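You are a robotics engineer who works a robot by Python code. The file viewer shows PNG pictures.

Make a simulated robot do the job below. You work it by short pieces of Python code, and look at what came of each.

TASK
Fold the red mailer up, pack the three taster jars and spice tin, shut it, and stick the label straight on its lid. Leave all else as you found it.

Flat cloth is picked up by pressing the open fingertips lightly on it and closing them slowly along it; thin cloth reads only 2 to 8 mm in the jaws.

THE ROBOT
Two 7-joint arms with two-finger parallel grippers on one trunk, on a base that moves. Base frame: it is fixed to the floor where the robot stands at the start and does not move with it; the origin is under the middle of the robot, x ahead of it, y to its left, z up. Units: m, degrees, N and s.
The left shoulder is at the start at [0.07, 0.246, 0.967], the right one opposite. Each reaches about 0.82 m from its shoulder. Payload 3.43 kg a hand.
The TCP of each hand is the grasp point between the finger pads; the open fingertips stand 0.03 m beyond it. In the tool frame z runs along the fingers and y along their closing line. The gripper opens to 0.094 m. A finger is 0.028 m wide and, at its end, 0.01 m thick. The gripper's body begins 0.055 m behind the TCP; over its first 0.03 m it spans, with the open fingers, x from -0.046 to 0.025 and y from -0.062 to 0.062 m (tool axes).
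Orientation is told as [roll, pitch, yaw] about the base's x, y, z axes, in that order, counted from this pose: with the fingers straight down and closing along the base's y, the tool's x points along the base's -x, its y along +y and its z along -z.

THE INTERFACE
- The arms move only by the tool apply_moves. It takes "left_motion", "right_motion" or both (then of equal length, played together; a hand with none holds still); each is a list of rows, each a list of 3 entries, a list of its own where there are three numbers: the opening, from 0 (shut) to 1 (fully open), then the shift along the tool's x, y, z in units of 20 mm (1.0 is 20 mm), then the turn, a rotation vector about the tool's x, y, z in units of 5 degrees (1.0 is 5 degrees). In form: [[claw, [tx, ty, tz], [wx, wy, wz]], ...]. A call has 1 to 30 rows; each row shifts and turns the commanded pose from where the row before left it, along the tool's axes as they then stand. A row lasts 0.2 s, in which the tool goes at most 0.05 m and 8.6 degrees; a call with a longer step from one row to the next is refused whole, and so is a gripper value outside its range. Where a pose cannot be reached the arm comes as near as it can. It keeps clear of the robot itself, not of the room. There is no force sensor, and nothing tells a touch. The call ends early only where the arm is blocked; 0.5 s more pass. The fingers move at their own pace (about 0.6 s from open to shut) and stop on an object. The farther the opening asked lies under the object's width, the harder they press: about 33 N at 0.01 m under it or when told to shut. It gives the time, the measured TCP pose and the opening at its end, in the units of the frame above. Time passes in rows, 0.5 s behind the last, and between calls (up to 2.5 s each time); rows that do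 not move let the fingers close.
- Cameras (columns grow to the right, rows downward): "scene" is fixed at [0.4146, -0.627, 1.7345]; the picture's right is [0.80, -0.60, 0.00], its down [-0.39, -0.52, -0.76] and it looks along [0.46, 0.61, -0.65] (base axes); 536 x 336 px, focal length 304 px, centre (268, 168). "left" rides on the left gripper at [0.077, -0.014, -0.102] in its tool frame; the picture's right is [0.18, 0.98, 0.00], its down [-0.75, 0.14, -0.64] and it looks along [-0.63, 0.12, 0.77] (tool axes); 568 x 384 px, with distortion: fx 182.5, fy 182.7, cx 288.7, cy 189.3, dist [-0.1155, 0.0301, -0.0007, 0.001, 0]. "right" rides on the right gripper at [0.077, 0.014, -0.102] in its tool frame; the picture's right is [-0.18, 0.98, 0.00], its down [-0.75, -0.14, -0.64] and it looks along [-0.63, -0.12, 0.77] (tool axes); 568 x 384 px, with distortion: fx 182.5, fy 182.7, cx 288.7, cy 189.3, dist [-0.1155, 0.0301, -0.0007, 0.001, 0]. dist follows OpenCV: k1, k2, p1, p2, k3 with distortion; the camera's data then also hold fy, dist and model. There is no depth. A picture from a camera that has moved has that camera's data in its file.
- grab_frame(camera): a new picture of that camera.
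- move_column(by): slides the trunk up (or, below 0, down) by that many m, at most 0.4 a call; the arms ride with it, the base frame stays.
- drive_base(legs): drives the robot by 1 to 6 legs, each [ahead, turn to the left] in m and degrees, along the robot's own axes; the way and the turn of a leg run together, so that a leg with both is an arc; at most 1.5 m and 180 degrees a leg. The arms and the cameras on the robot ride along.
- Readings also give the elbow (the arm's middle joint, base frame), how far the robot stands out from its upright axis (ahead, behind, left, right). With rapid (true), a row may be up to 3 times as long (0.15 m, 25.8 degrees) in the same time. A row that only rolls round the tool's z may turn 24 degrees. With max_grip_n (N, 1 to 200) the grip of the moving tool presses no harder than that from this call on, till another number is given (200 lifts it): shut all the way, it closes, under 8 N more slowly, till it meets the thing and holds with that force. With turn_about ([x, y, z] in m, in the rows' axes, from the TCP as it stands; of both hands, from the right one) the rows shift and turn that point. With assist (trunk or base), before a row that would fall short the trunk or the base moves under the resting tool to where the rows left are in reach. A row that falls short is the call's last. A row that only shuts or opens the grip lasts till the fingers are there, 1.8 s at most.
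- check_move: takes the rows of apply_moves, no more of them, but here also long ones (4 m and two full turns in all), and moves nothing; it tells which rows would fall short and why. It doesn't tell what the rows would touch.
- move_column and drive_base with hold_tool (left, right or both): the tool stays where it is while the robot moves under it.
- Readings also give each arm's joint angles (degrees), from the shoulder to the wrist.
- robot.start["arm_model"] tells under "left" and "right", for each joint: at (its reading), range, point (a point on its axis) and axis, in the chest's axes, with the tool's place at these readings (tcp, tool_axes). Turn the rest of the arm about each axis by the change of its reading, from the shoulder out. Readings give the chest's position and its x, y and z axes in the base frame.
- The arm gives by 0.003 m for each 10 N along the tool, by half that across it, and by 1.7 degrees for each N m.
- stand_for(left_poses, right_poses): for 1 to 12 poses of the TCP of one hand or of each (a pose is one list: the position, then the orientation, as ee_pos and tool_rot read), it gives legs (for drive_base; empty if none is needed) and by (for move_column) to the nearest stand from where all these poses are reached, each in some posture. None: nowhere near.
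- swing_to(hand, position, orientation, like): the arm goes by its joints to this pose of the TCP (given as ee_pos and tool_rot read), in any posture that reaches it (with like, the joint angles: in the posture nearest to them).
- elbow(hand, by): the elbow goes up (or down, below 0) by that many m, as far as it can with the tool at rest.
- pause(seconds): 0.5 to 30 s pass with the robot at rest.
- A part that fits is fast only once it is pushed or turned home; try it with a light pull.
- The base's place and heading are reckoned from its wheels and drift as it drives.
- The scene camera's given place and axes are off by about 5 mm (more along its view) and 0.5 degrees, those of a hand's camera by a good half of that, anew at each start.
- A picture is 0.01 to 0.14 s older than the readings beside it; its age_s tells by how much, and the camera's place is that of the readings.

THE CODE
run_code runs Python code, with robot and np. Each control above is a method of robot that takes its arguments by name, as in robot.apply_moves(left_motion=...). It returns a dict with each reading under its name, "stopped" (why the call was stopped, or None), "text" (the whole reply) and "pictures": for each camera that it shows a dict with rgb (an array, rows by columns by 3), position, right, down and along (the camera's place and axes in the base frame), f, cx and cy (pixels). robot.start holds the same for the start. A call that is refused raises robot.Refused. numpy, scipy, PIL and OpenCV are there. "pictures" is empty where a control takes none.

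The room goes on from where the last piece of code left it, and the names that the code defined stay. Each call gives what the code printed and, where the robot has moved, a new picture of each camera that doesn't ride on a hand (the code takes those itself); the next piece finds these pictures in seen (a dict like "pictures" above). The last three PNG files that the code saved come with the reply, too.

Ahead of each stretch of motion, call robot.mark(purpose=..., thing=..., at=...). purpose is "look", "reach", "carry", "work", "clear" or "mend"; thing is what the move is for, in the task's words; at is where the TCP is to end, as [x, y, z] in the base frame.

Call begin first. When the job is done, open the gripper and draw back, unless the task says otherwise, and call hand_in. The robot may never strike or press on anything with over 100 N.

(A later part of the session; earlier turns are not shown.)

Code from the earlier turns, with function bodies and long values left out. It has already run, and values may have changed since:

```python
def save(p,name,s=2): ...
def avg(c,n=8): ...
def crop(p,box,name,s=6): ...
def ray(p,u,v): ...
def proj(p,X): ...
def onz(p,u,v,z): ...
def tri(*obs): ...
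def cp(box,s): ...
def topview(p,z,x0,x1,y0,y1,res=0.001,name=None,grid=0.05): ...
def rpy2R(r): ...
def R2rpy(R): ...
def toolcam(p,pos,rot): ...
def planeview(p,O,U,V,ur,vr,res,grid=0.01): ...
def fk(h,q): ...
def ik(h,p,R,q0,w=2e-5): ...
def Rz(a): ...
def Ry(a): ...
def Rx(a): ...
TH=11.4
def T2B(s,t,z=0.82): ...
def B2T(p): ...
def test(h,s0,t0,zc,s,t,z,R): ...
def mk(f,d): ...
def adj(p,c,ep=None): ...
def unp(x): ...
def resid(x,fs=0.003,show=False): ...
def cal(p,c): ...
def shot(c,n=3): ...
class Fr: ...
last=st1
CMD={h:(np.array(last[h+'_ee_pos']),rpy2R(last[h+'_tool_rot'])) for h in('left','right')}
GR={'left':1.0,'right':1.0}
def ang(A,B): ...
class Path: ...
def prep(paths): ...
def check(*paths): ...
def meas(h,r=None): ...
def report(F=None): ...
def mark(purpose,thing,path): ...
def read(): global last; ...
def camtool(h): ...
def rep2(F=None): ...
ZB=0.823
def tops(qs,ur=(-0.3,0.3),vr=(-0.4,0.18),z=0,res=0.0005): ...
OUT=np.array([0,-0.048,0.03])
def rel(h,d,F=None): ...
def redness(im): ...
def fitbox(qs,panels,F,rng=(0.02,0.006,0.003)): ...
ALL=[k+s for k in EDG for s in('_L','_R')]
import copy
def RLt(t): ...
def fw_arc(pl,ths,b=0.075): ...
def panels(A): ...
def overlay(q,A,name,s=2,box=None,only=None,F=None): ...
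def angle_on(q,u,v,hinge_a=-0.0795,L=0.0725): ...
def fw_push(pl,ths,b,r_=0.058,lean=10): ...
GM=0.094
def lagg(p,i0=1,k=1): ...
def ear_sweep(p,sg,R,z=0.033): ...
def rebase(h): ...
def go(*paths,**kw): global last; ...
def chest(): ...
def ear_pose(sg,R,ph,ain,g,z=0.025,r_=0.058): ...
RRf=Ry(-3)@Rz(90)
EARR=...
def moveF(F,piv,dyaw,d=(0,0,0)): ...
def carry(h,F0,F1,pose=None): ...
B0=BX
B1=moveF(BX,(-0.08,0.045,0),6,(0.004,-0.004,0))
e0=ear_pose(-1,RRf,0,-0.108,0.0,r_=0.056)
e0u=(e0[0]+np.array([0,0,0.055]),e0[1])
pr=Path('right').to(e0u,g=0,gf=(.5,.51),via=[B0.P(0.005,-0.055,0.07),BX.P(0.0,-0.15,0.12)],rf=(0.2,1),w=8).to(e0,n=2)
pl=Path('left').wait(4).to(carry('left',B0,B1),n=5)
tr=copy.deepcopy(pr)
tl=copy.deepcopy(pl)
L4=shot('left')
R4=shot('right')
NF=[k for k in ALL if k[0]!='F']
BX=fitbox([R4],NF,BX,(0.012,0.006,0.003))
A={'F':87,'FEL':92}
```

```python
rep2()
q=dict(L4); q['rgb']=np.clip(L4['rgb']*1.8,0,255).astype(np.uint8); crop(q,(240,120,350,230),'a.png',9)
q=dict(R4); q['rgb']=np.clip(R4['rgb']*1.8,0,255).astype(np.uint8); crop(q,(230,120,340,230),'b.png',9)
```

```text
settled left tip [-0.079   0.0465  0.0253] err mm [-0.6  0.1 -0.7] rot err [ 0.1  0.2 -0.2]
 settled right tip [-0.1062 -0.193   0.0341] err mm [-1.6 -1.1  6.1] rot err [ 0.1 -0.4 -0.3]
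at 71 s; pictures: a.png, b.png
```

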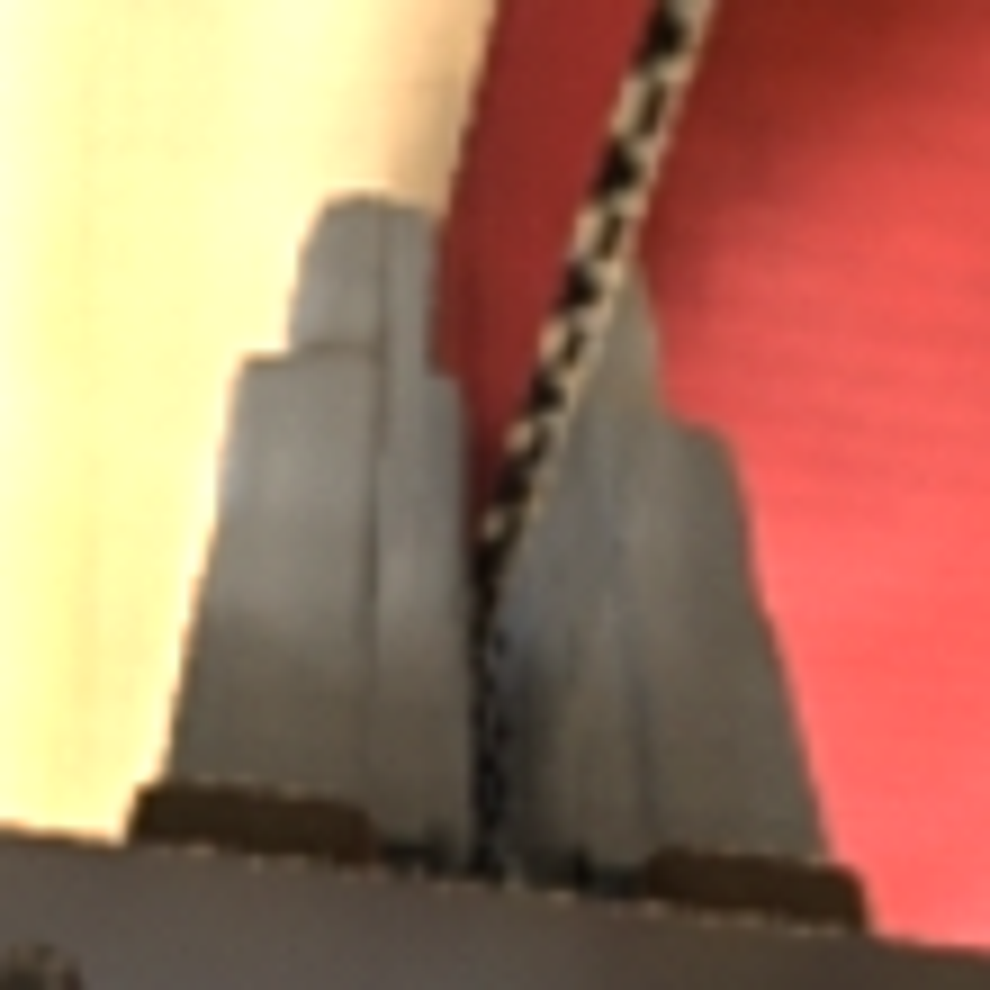

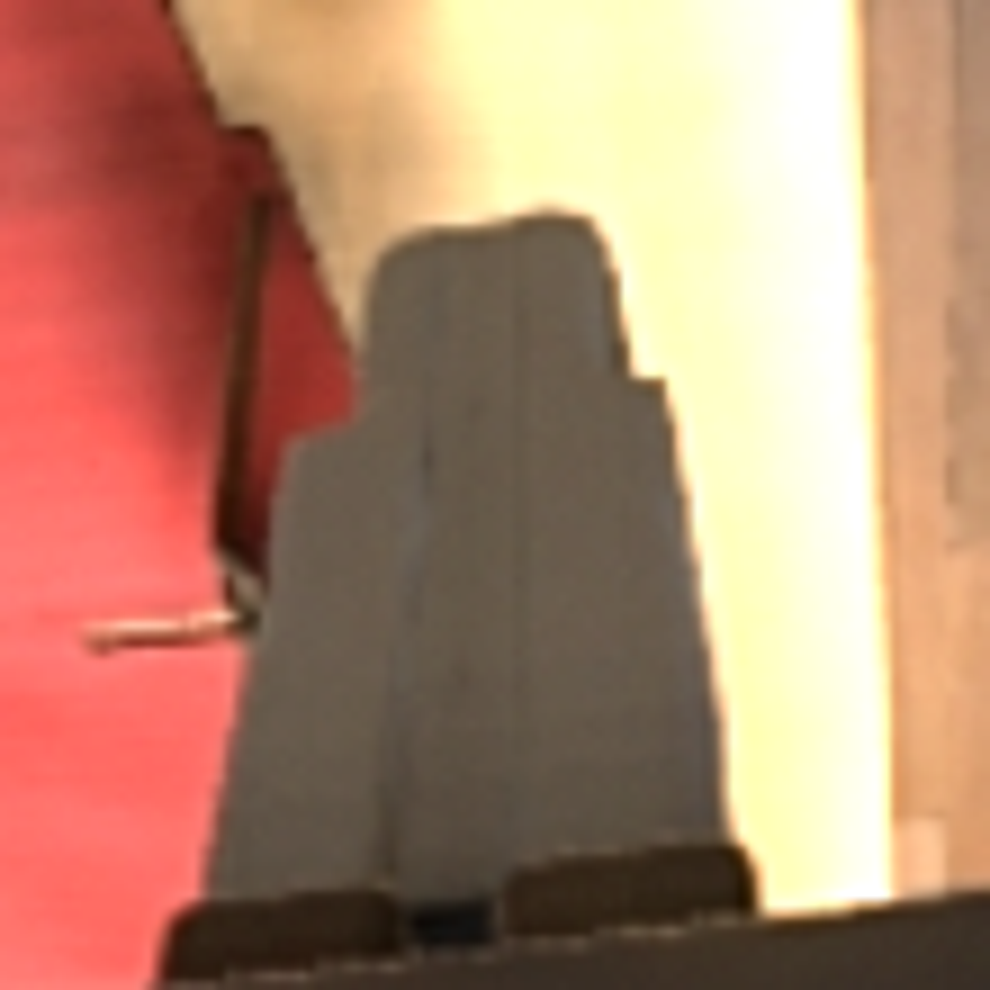

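```python
def go(*paths,**kw):
    global last
    n=prep(paths); i=0
    while i<n:
        j=min(n,i+30)
        last=robot.apply_moves(**{p.h+'_motion':p.rows()[i:j] for p in paths},**kw)
        for p in paths: CMD[p.h]=(p.pts[j][0].copy(),p.pts[j][1].copy()); GR[p.h]=p.pts[j][2]
        if last['stopped']:
            print('STOPPED',last['stopped'],'|',last['text'].splitlines()[-1])
            for h in('left','right'): rebase(h)
            return False
        i=j
    return True
rebase('right')
pr=Path('right')
for ph,ain,g in EARR[:-1]+[(165,-0.0655,0.018)]: pr.add(ear_pose(-1,RRf,ph,ain,g,r_=0.056,z=0.028),g/GM)
lagg(pr).wait(2)
mark('work','front right ear of the red mailer',pr); go(pr); report(); chest()
L4=shot('left'); R4=shot('right')
_=fitbox([L4],NF,BX,(0.012,0.006,0.003)); _=fitbox([R4],NF,BX,(0.012,0.006,0.003))
A={'F':87,'FEL':92,'FER':170}; overlay(L4,A,'a.png',2,only=['F','FEL','OL','base']); overlay(R4,A,'b.png',only=['F','FER','base','OR','IR'])
```

```text
left tip [-0.0779  0.0456  0.0254] err mm [ 0.4 -0.8 -0.6] rot err [0.2 0.2 0.2] gap 0.0071 q [129.  23.  55. 123. -53. -54.   9.]
right tip [-0.072  -0.0805  0.0314] err mm [2.5 2.1 0.4] rot err [-0.3  0.3 -0.1] gap 0.0183 q [136.  45.  43. 131. -53. -60.  -8.]
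chest z 1.0687 [-0.0001  0.0001]
fit n 16 rms mm 0.12 rel [1.  4.5 0. ] 0.42 T [ 0.1422 -0.1669  0.823 ] 1.3
fit n 32 rms mm 0.42 rel [1.8 1.5 0. ] 0.61 T [ 0.1431 -0.1699  0.823 ] 1.4
at 75 s; pictures: scene, a.png, b.png
```

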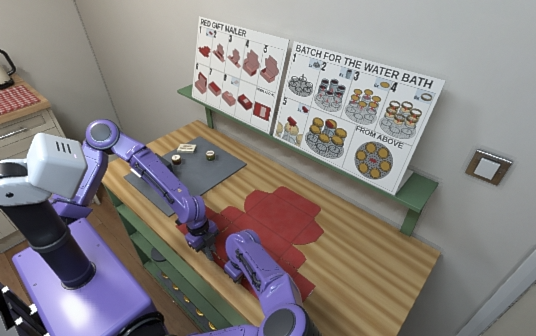

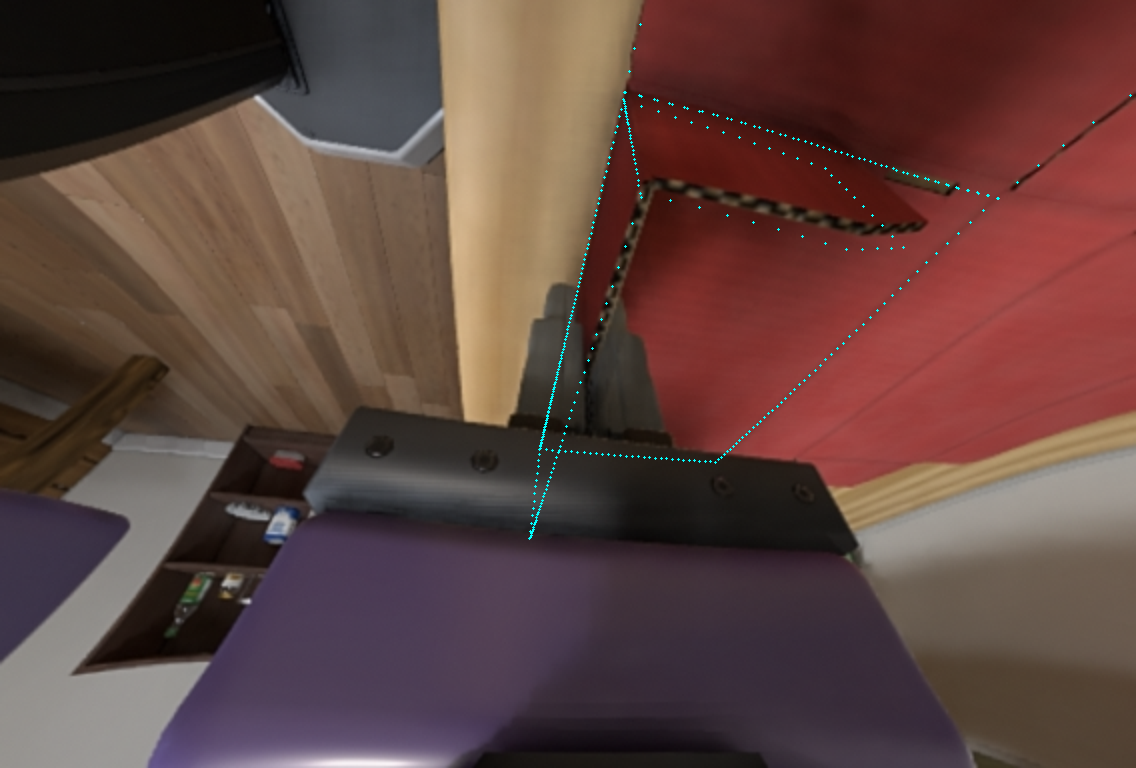

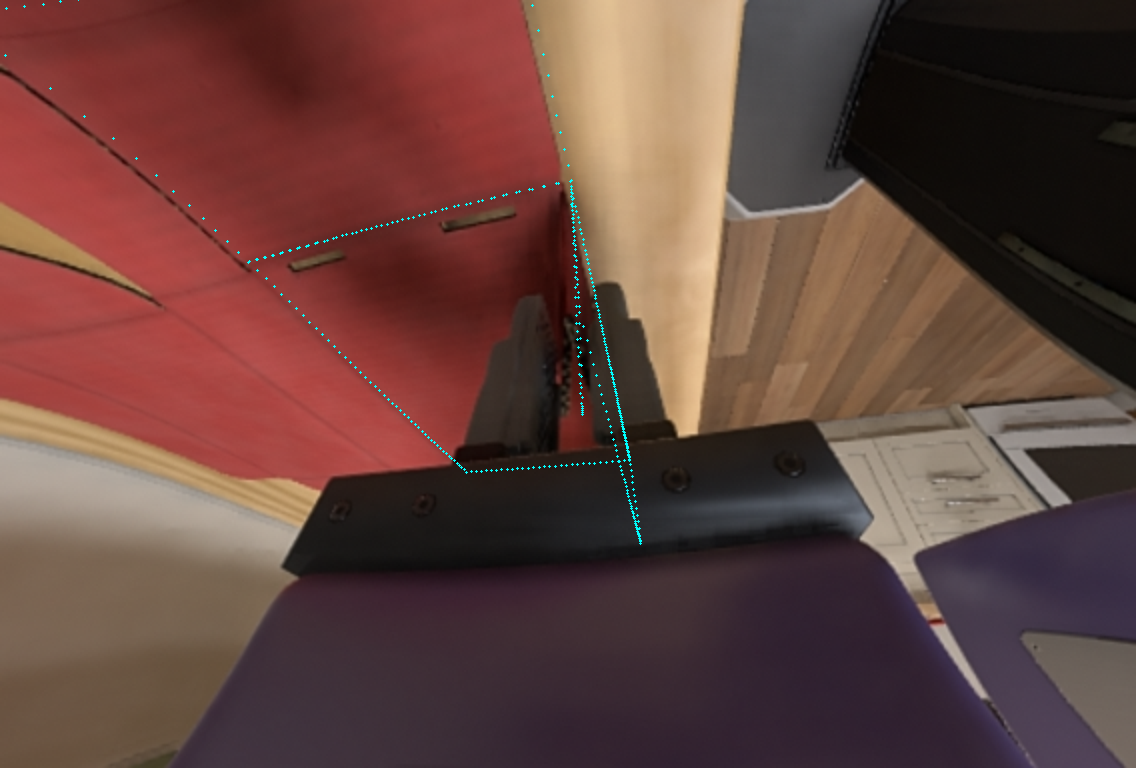

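```python
BX=fitbox([L4,R4],NF,BX,(0.006,0.003))
def rotpose(pose,piv,Rf,F=None):
    F=F or BX; c=F.P(piv); Q=F.R@Rf@F.R.T; return (c+Q@(pose[0]-c),Q@pose[1])
LH0=(CMD['left'][0].copy(),CMD['left'][1].copy())
pr=Path('right')
for ph,ain,g in [(150,-0.050,0.036),(127,-0.031,0.062),(103,-0.024,0.070),(78,-0.031,0.070)]: pr.add(ear_pose(-1,RRf,ph,ain,g,r_=0.056,z=0.03),g/GM)
RS=Rx(40)
pr.to(BX.pose((0.112,-0.222,0.014),RS,OUT),g=1,gf=(0.5,.51),via=[BX.P(-0.06,-0.21,0.08),BX.P(0.10,-0.24,0.12)],rf=(0.12,1),w=8.2,ease=False,n=15)
pl=Path('left').wait(len(pr)-6).to(rotpose(LH0,(0,0.2,0),Rx(-6)),n=4)
check(pl,pr)
mark('reach','back right ear of the red mailer',pr); go(pl,pr); report()
L4=shot('left'); R4=shot('right'); S4=shot('scene')
save(R4,'a.png'); crop(S4,(160,170,360,336),'b.png',6)
```

```text
fit n 34 rms mm 1.14 rel [0.1 1.9 0. ] 1.21 T [ 0.1413 -0.1695  0.823 ] 2.0
check 19 rows: every row is in reach
left tip [-0.0786  0.0484  0.0399] err mm [-1.2 -1.2 -2.1] rot err [ 0.2  0.4 -0.2] gap 0.007 q [129.  30.  56. 126. -54. -51.   5.]
right tip [ 0.1139 -0.1844  0.0454] err mm [1.9 0.9 0.5] rot err [-0.1  0.3  0.2] gap 0.0939 q [120.  41.  36.  76.   7. -74.  15.]
at 79 s; pictures: scene, a.png, b.png
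```

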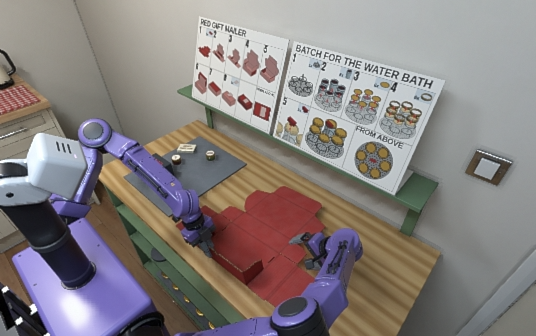

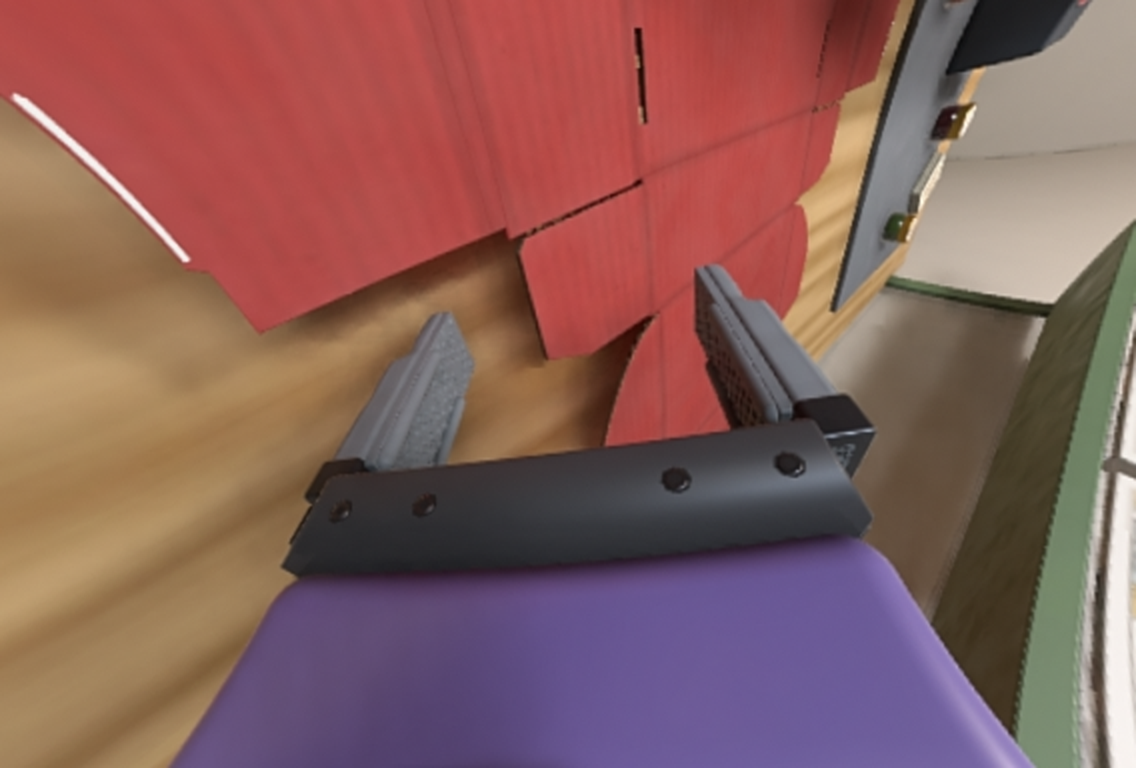

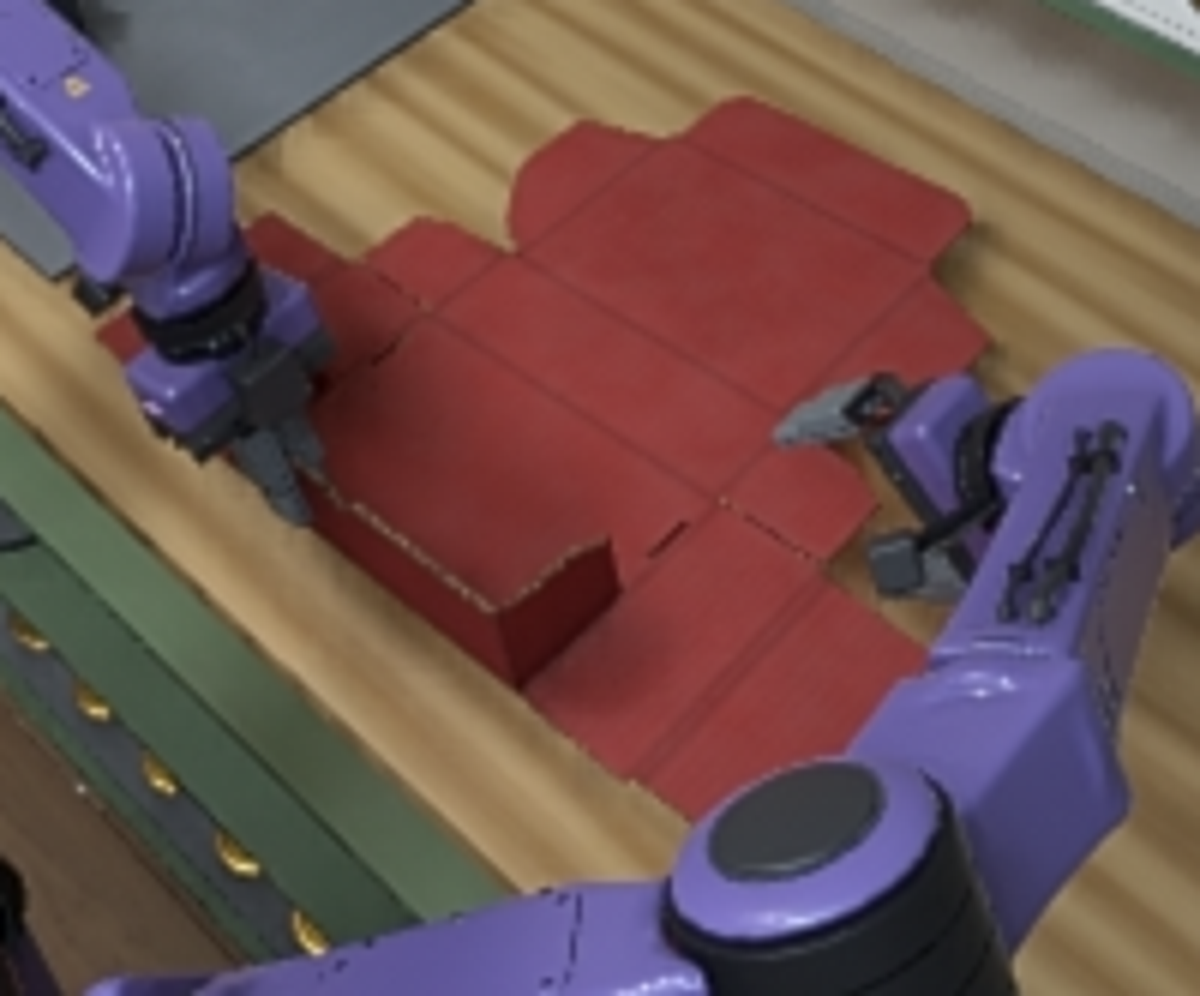

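```python
sc=cp((160,170),6); h2=cp((0,0),2)
for a,b in [((549,358),(878,503)),((512,238),(818,558)),((641,183),(722,500)),((655,317),(790,424))]:
    X,e=tri((R4,*h2(*a)),(S4,*sc(*b))); print(BX.inv(X),e)
```

```text
[ 0.1275 -0.1964  0.0378] [0.0001, 0.0001]
[ 0.0778 -0.1918  0.0334] [0.0024, 0.0024]
[ 0.0765 -0.1246  0.0316] [0.0006, 0.0006]
[ 0.1444 -0.1242  0.0328] [0.0023, 0.0023]
at 79 s; pictures: none, as the robot has not moved
```

```python
def OUTs(sg): return np.array([0,sg*0.048,0.03])
def be_pose(sg,ph,a=0.110,T0=40):
    t=np.radians(ph); c=np.array([a,sg*0.121,-0.0013]); d=np.array([0,sg*np.cos(t),np.sin(t)]); n=np.array([0,sg*np.sin(t),-np.cos(t)])
    if ph<=90-T0: return BX.pose(c+0.075*d+0.002*n,Rx(-sg*T0),OUTs(sg)-[0,0,0.024])
    r_=0.051+0.007*np.clip((ph-50)/50,0,1); tilt=max(10,90-ph)
    return BX.pose(c+r_*d+0.002*n,Rx(-sg*tilt),OUTs(sg))
pr=Path('right').to(BX.pose((0.109,-0.180,0.0125),RS,OUT),n=2,ease=False)
pl=Path('left').wait(2).to(LH0,n=3)
pr.to(be_pose(-1,30),n=3,ease=False)
prep([pl,pr])
for ph in (40,50,58,66,74,82,95): pr.add(be_pose(-1,ph))
tl,tr=copy.deepcopy(pl),copy.deepcopy(pr)
for ph in (120,150,172): tr.add(be_pose(-1,ph))
check(tl,tr)
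mark('work','back right ear of the red mailer',pr); go(pl,pr); report()
L4=shot('left'); R4=shot('right'); S4=shot('scene')
NE=['I_L','I_R','D_L','D_R','S_L','S_R','BE_L']
BX=fitbox([L4,R4],NE,BX,(0.012,0.006,0.003))
A={'F':87,'FEL':92,'FER':88,'BER':95}; overlay(R4,A,'a.png',only=['B','BER','base','OR','IR']); overlay(S4,A,'b.png',6,(160,170,360,336))
```

```text
check 15 rows: every row is in reach
left tip [-0.0766  0.0459  0.0262] err mm [ 0.9 -0.2  0.2] rot err [-0.1  0.2  0.2] gap 0.007 q [129.  23.  55. 123. -53. -54.   8.]
right tip [ 0.1122 -0.0676  0.0625] err mm [ 2.2  3.1 -1.7] rot err [-0.1  0.4 -0.1] gap 0.0939 q [132.  10.  29.  80.  -3. -68.  42.]
fit n 68 rms mm 1.02 rel [1.8 1.3 0. ] -0.76 T [ 0.1431 -0.1682  0.823 ] 1.3
at 82 s; pictures: scene, a.png, b.png
```

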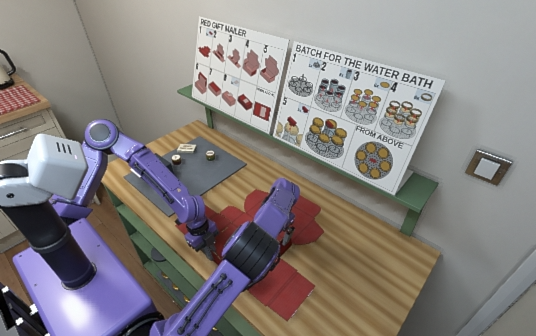

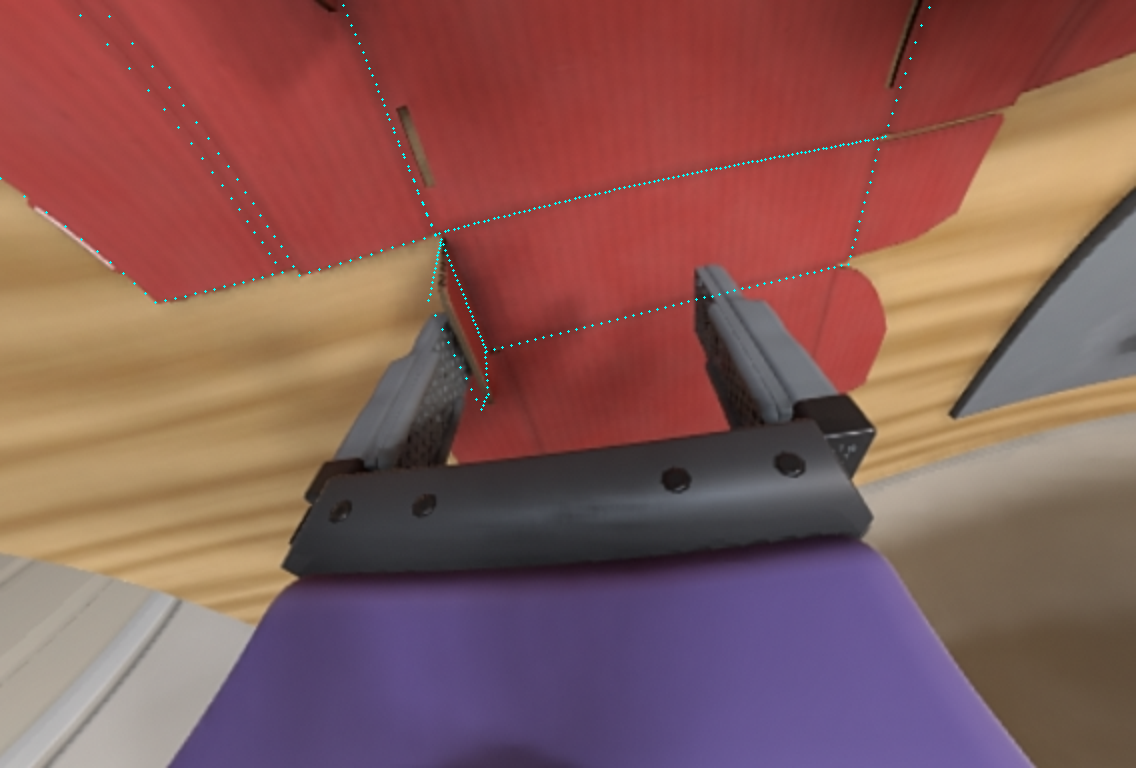

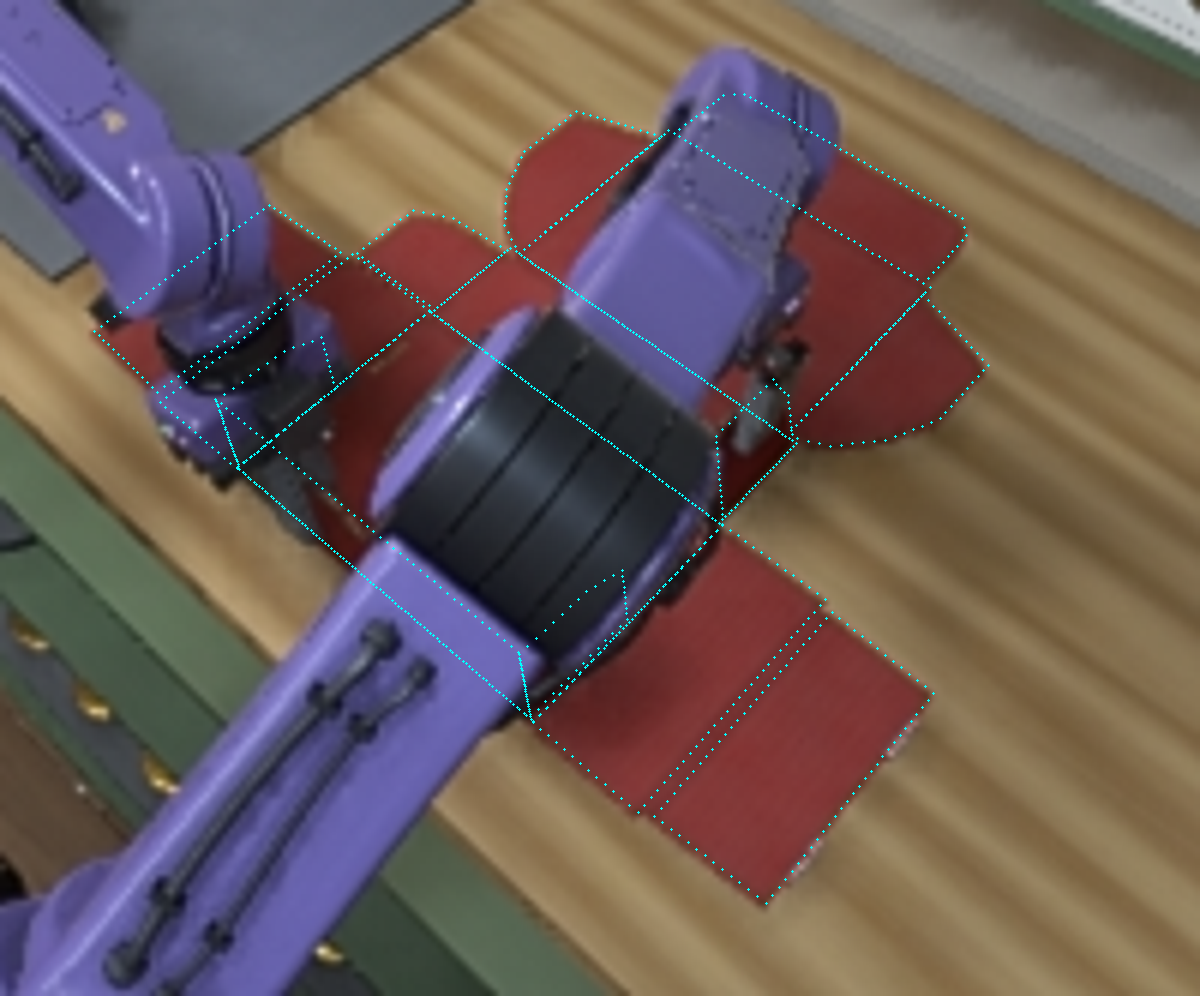

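```python
pr=Path('right')
for ph in (108,122,136,150,162,172): pr.add(be_pose(-1,ph))
pr.wait(4)
for ph in (158,135,112): pr.add(be_pose(-1,ph))
pr.to(BX.pose((0.106,-0.120,0.024),Ry(15)),via=[BX.P(0.108,-0.115,0.06)],n=5)
check(copy.deepcopy(pr))
mark('work','back right ear of the red mailer',pr); go(pr); report()
L4=shot('left'); R4=shot('right'); S4=shot('scene')
BX=fitbox([L4,R4],NE,BX,(0.012,0.006,0.003))
A={'F':87,'FEL':92,'FER':88,'BER':90}; overlay(R4,A,'a.png',only=['B','BER','base','OR','IR','FER']); overlay(S4,A,'b.png',6,(160,170,360,336))
```

```text
check 18 rows: every row is in reach
left tip [-0.0791  0.0437  0.0262] err mm [ 0.7 -0.1  0.2] rot err [-0.   0.2 -0.2] gap 0.007 q [129.  23.  55. 123. -53. -54.   8.]
right tip [ 0.1081 -0.1171  0.0232] err mm [ 2.1  2.9 -0.8] rot err [-0.1  0.3  0. ] gap 0.0939 q [119.   4.  26.  62.   6. -93.  47.]
fit n 51 rms mm 0.74 rel [ 0.8 -0.2  0. ] -0.48 T [ 0.144  -0.1683  0.823 ] 0.8
at 86 s; pictures: scene, a.png, b.png
```

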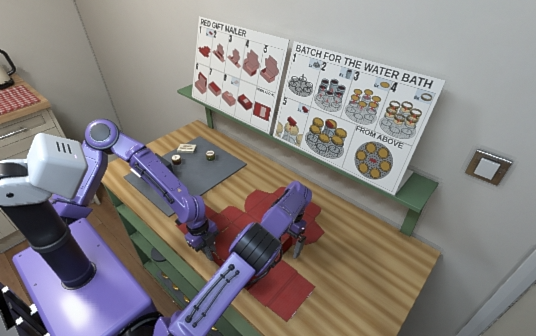

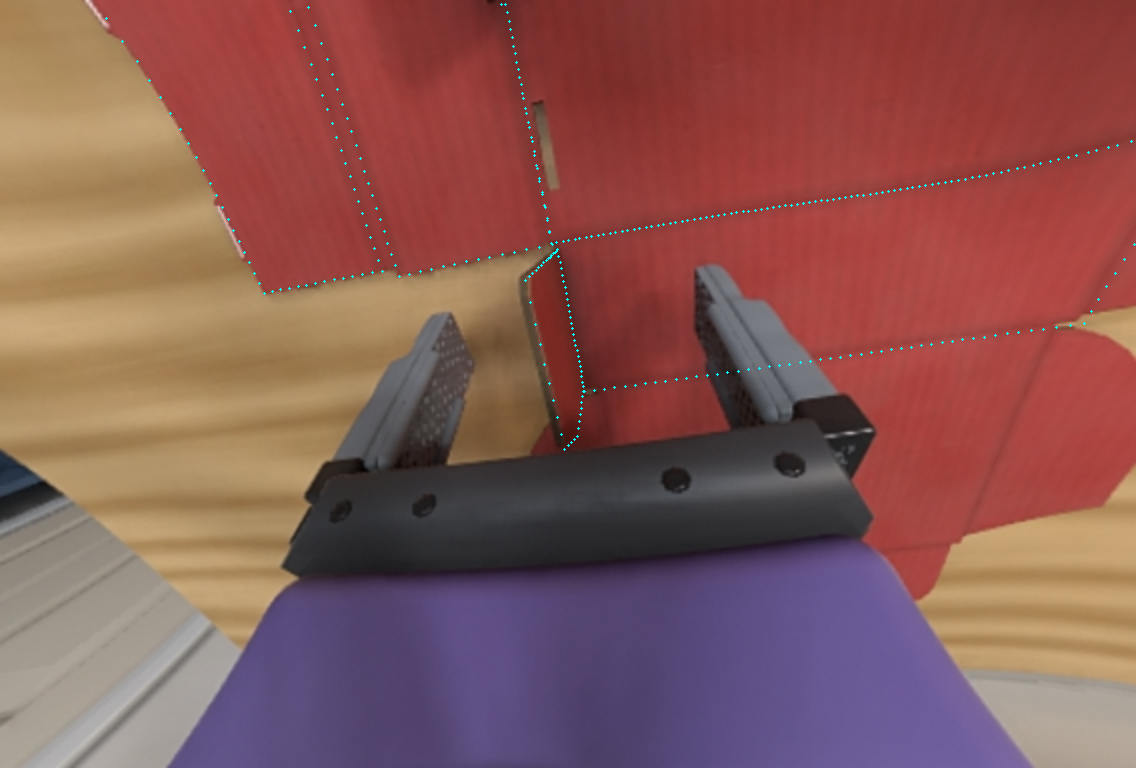

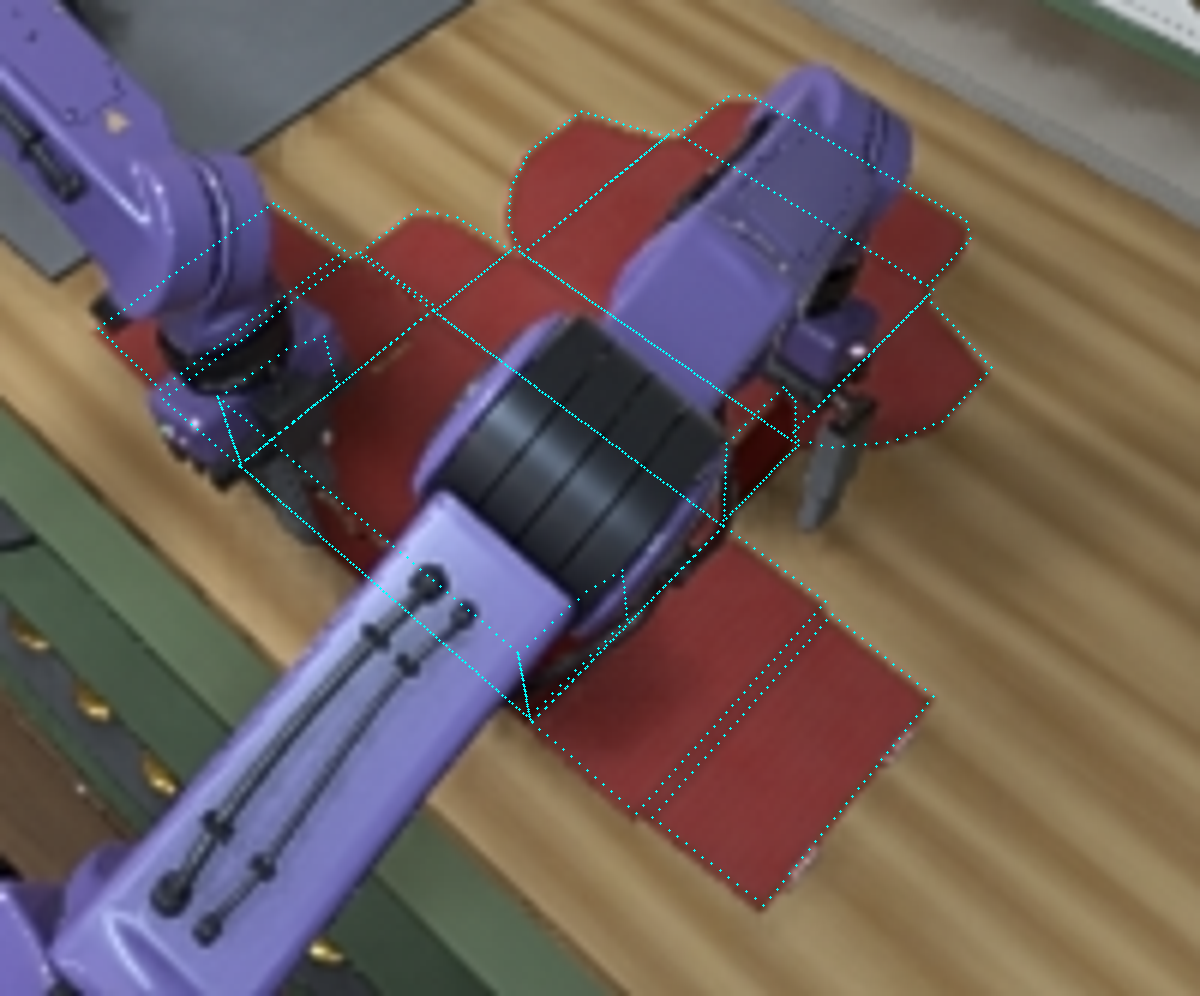

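```python
rebase('right')
HB=(0.0795,0,-0.0013)
pr=Path('right').to(BX.pose((0.106,-0.1215,0.024),Ry(15)),n=1,g=0).wait(1,0)
mark('reach','back right ear of the red mailer',pr); go(pr); report()
RG0=(CMD['right'][0].copy(),CMD['right'][1].copy())
LS=Rx(-40)
pl=Path('left').wait(1,0.75).to(rel('left',(0,0.012,0.065)),n=2,ease=False)
pl.to(BX.pose((0.116,0.222,0.014),LS,OUTs(1)),g=1,gf=(0.3,.31),via=[BX.P(-0.07,0.09,0.15),BX.P(0.06,0.24,0.15)],rf=(0.0,1),w=8.2,ease=False,n=14)
pr=Path('right').wait(6)
for th in (3,9,16,23,30,37,42,45): pr.add(rotpose(RG0,HB,Ry(-th)))
check(copy.deepcopy(pl),copy.deepcopy(pr))
mark('reach','back left ear of the red mailer',pl); go(pl,pr); report()
L4=shot('left'); R4=shot('right'); S4=shot('scene')
NB=['I_L','I_R','S_L','S_R']
BX=fitbox([L4,R4],NB,BX,(0.012,0.006,0.003))
A={'F':69,'FEL':92,'FER':88,'BER':90,'B':45}; overlay(L4,A,'a.png',only=['B','BEL','base','OL','IL','DL','L']); overlay(S4,A,'b.png',6,(160,150,360,336))
```

```text
left tip [-0.0804  0.0431  0.0261] err mm [ 0.7 -0.2  0.1] rot err [-0.   0.2 -0.2] gap 0.007 q [129.  23.  55. 123. -53. -54.   8.]
right tip [ 0.1062 -0.1216  0.0257] err mm [ 0.2 -0.1  1.7] rot err [0.4 0.  0.1] gap 0.0063 q [120.   6.  25.  64.   5. -91.  46.]
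check 17 rows: every row is in reach
left tip [0.1152 0.1858 0.0439] err mm [-0.8  0.6 -0.9] rot err [ 0.   0.5 -0. ] gap 0.094 q [118.  42.  44.  85.  -5. -62.  25.]
right tip [ 0.0813 -0.1203  0.0384] err mm [0.9 1.2 3.1] rot err [ 0.3  0.3 -0. ] gap 0.0063 q [154.  -8.  11. 118. -35.  -8.  50.]
fit n 55 rms mm 0.44 rel [-3.2  0.9  0. ] -0.64 T [ 0.1408 -0.1675  0.823 ] 0.2
at 92 s; pictures: scene, a.png, b.png
```

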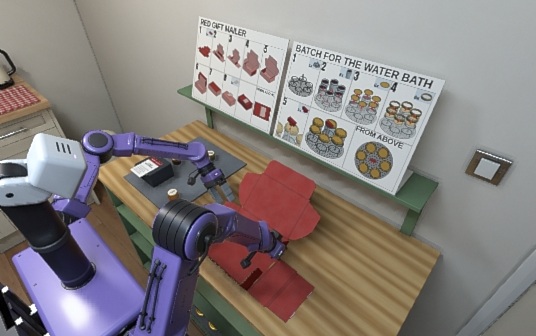

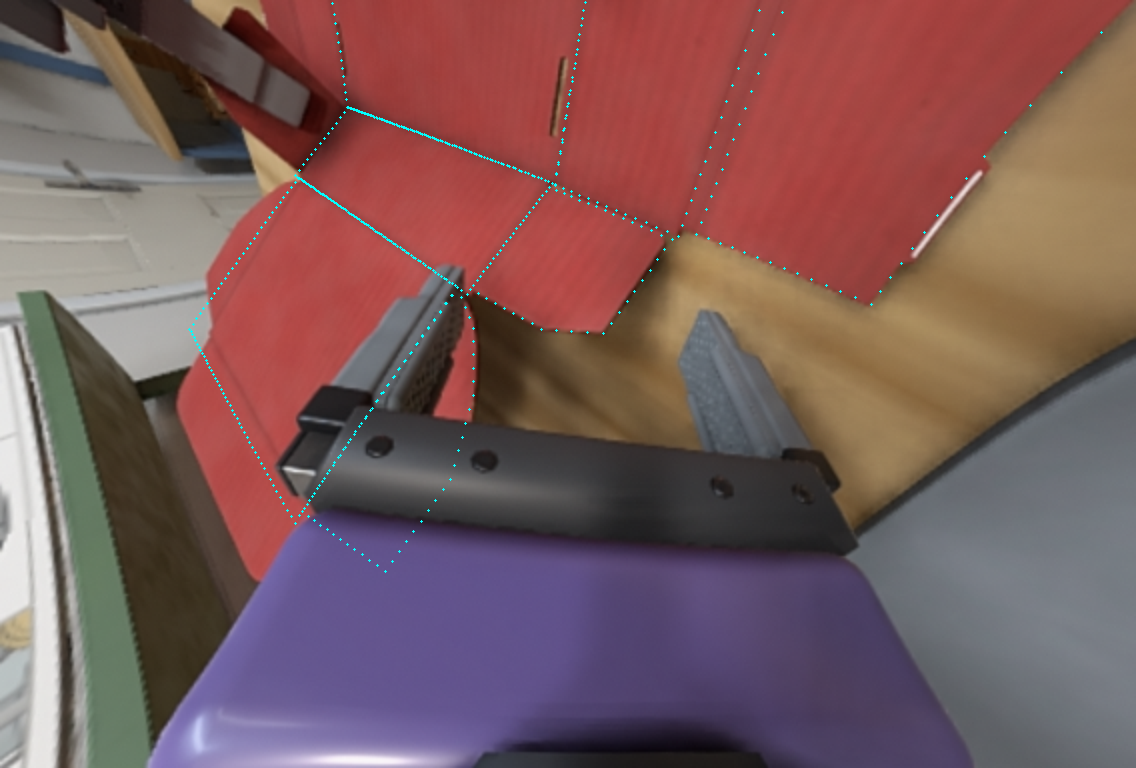

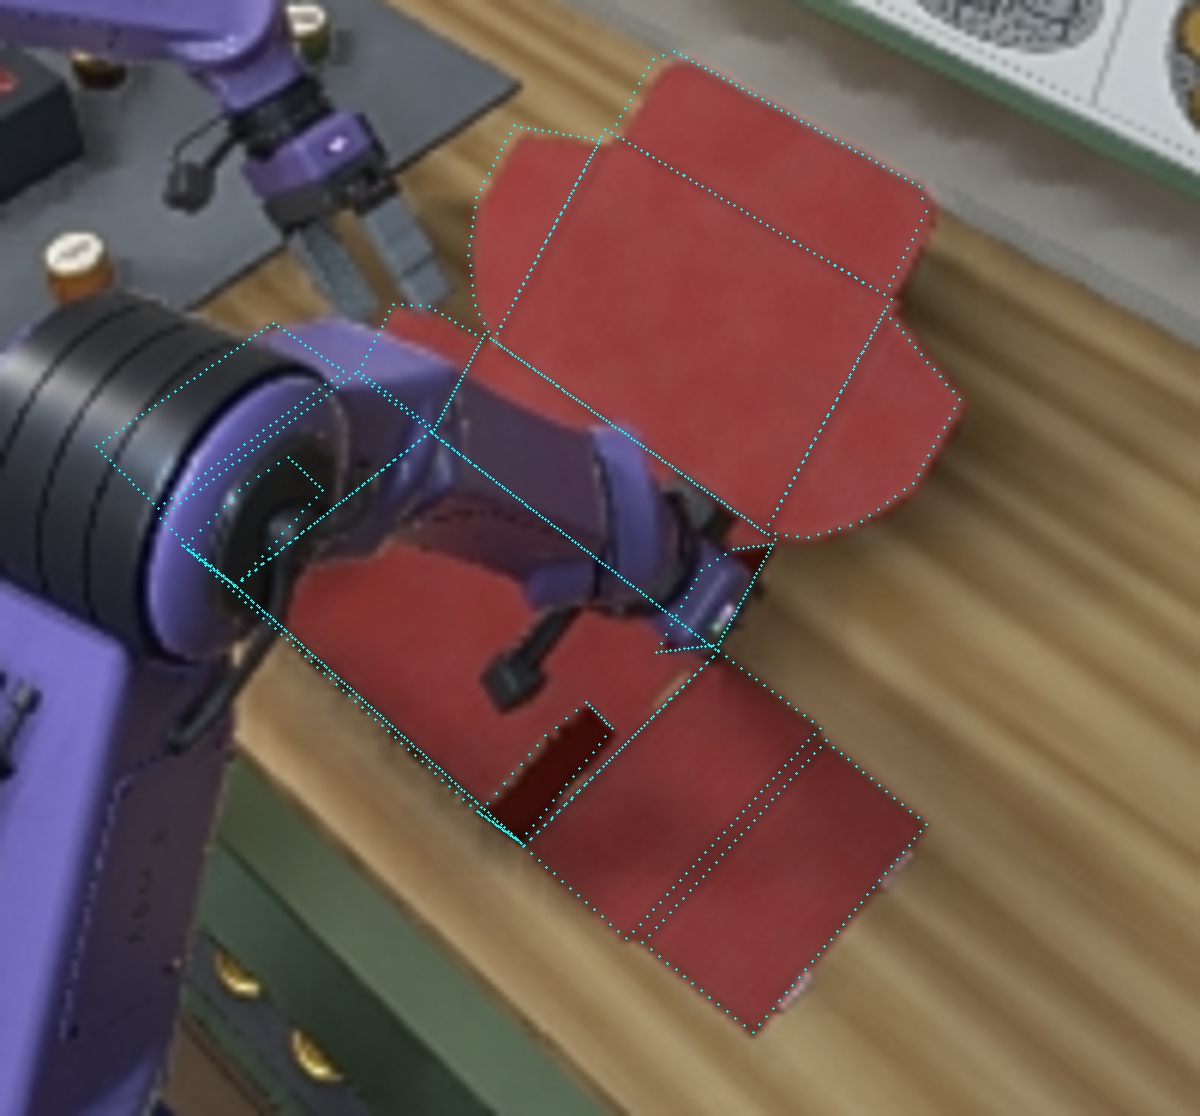

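```python
RG45=(CMD['right'][0].copy(),CMD['right'][1].copy())
pl=Path('left').to(BX.pose((0.114,0.180,0.0125),LS,OUTs(1)),n=2,ease=False).wait(2).to(be_pose(1,30),n=4)
pr=Path('right').wait(1)
for th in (5,13,21,29,36,42,45): pr.add(rotpose(RG45,HB,Ry(th)))
prep([pl,pr])
INR=np.array([0,0.053,0.03])
pr.wait(2,1).to(BX.pose((0.114,-0.066,0.004),Rx(-2.5),INR),n=3).to(BX.pose((0.114,-0.066,-0.008),Rx(-2.5),INR),n=2)
tl,tr=copy.deepcopy(pl),copy.deepcopy(pr); prep([tl,tr])
for ph in (50,74,95,120,150,172): tl.add(be_pose(1,ph))
check(tl,tr)
```

```text
check 21 rows: every row is in reach
at 92 s; pictures: scene
```

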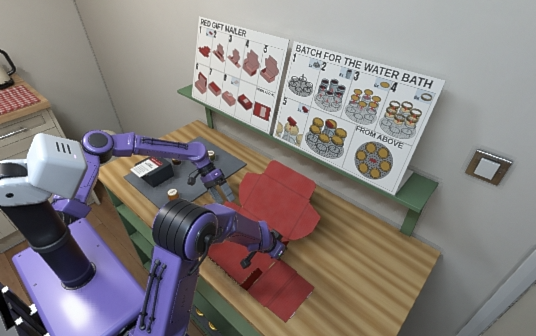

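```python
mark('work','back left ear of the red mailer',pl); go(pl,pr); report(); chest()
L4=shot('left'); R4=shot('right'); S4=shot('scene')
BX=fitbox([L4,R4],NB,BX,(0.012,0.006,0.003))
A={'F':69,'FEL':92,'FER':88,'BER':90,'BEL':30}; overlay(L4,A,'a.png',only=['B','BEL','base','OL','IL','DL','L']); overlay(R4,A,'b.png',only=['B','BEL','base','OL','IL','BER'])
```

```text
left tip [0.1095 0.1321 0.0461] err mm [-0.5 -2.7 -0.8] rot err [-0.   0.4  0. ] gap 0.094 q [117.  37.  46.  87.  -7. -57.  28.]
right tip [ 0.1154 -0.1162  0.001 ] err mm [1.4 2.7 6.7] rot err [ 1.  -0.2  0.1] gap 0.0934 q [128.   6.  23.  82. -13. -63.  45.]
chest z 1.069 [ 0.0012 -0.0003]
fit n 21 rms mm 1.26 rel [ -3.3 -21.8   0. ] 1.79 T [ 0.1376 -0.1893  0.823 ] 1.9
at 96 s; pictures: scene, a.png, b.png
```

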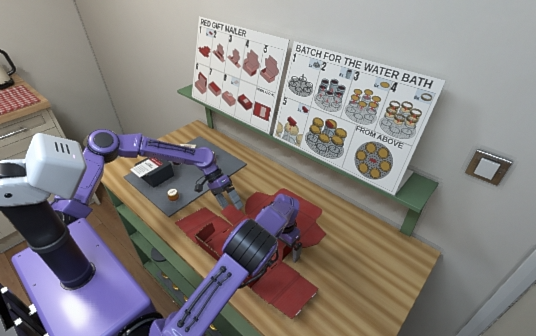

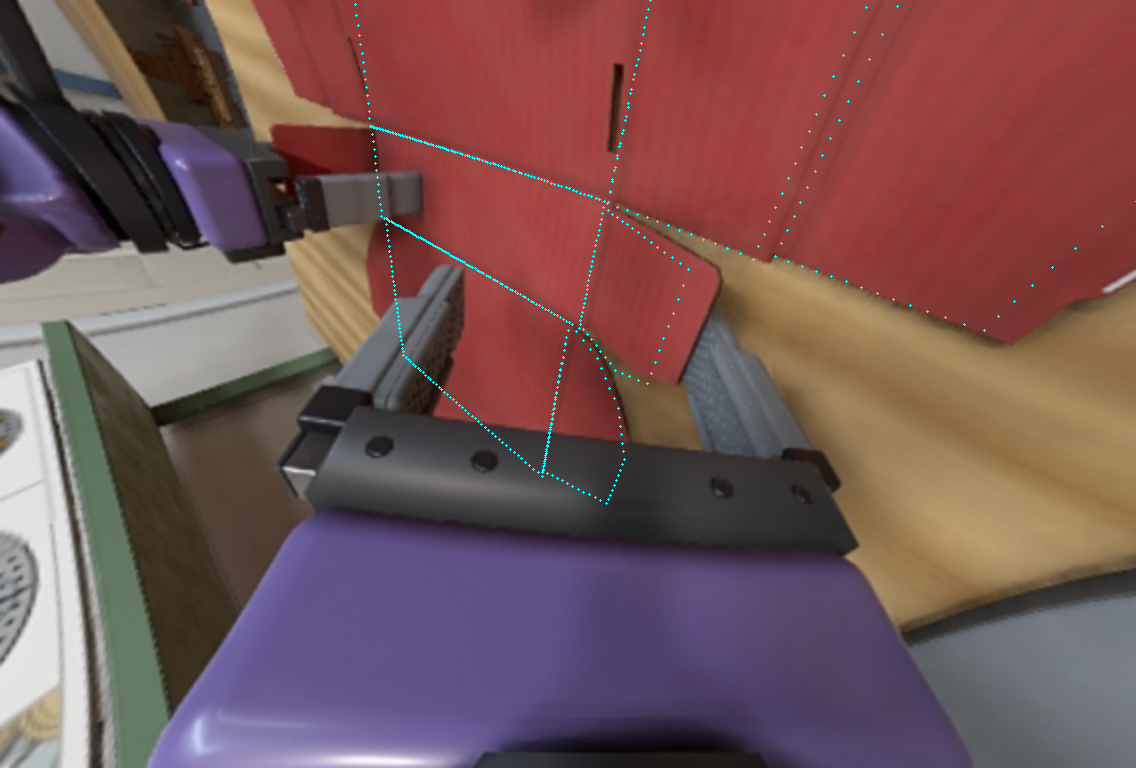

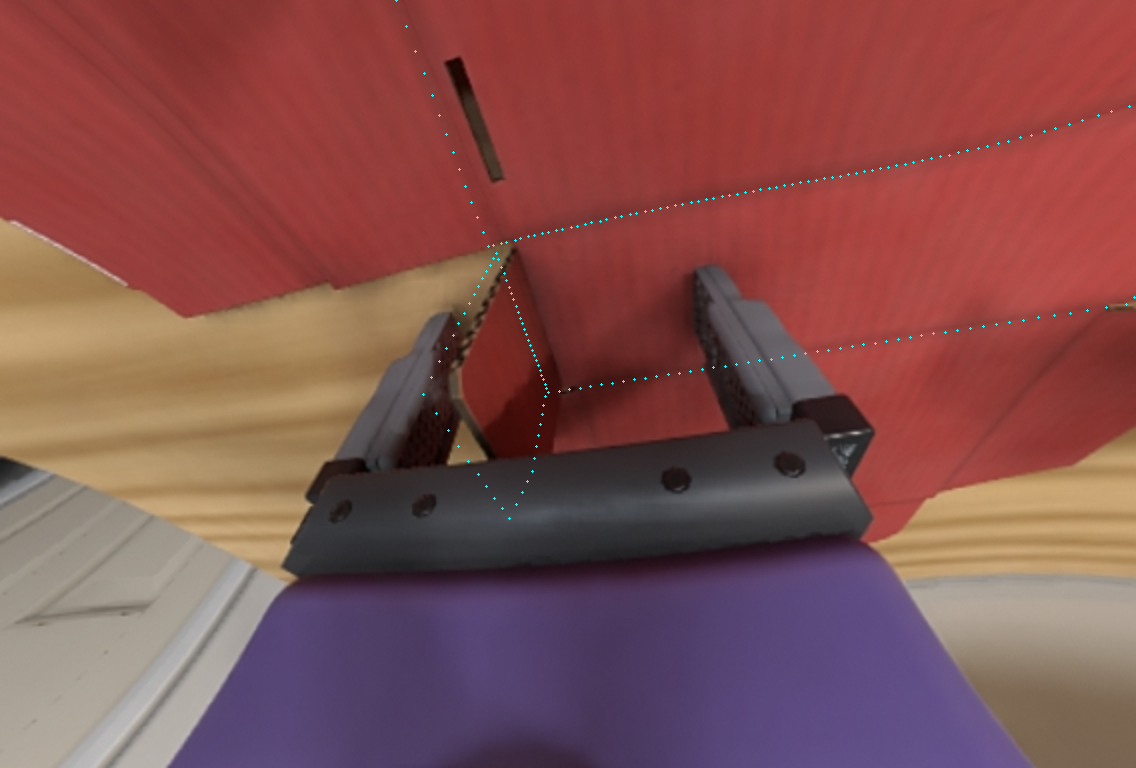

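```python
for q,uv in [(R4,(513,243)),(R4,(562,392)),(L4,(610,205)),(L4,(580,328))]: print(BX.inv(onz(q,*h2(*uv),ZB)))
crop(L4,(270,70,400,220),'a.png',7); crop(R4,(200,90,330,240),'b.png',7)
print(BX.inv(CMD['left'][0]+CMD['left'][1]@OUTs(1)))
```

```text
[ 0.0803 -0.1138 -0.    ]
[ 0.1537 -0.1146 -0.    ]
[ 0.0803  0.1243 -0.    ]
[ 0.1524  0.1214 -0.    ]
[0.1193 0.1897 0.0161]
at 96 s; pictures: a.png, b.png
```

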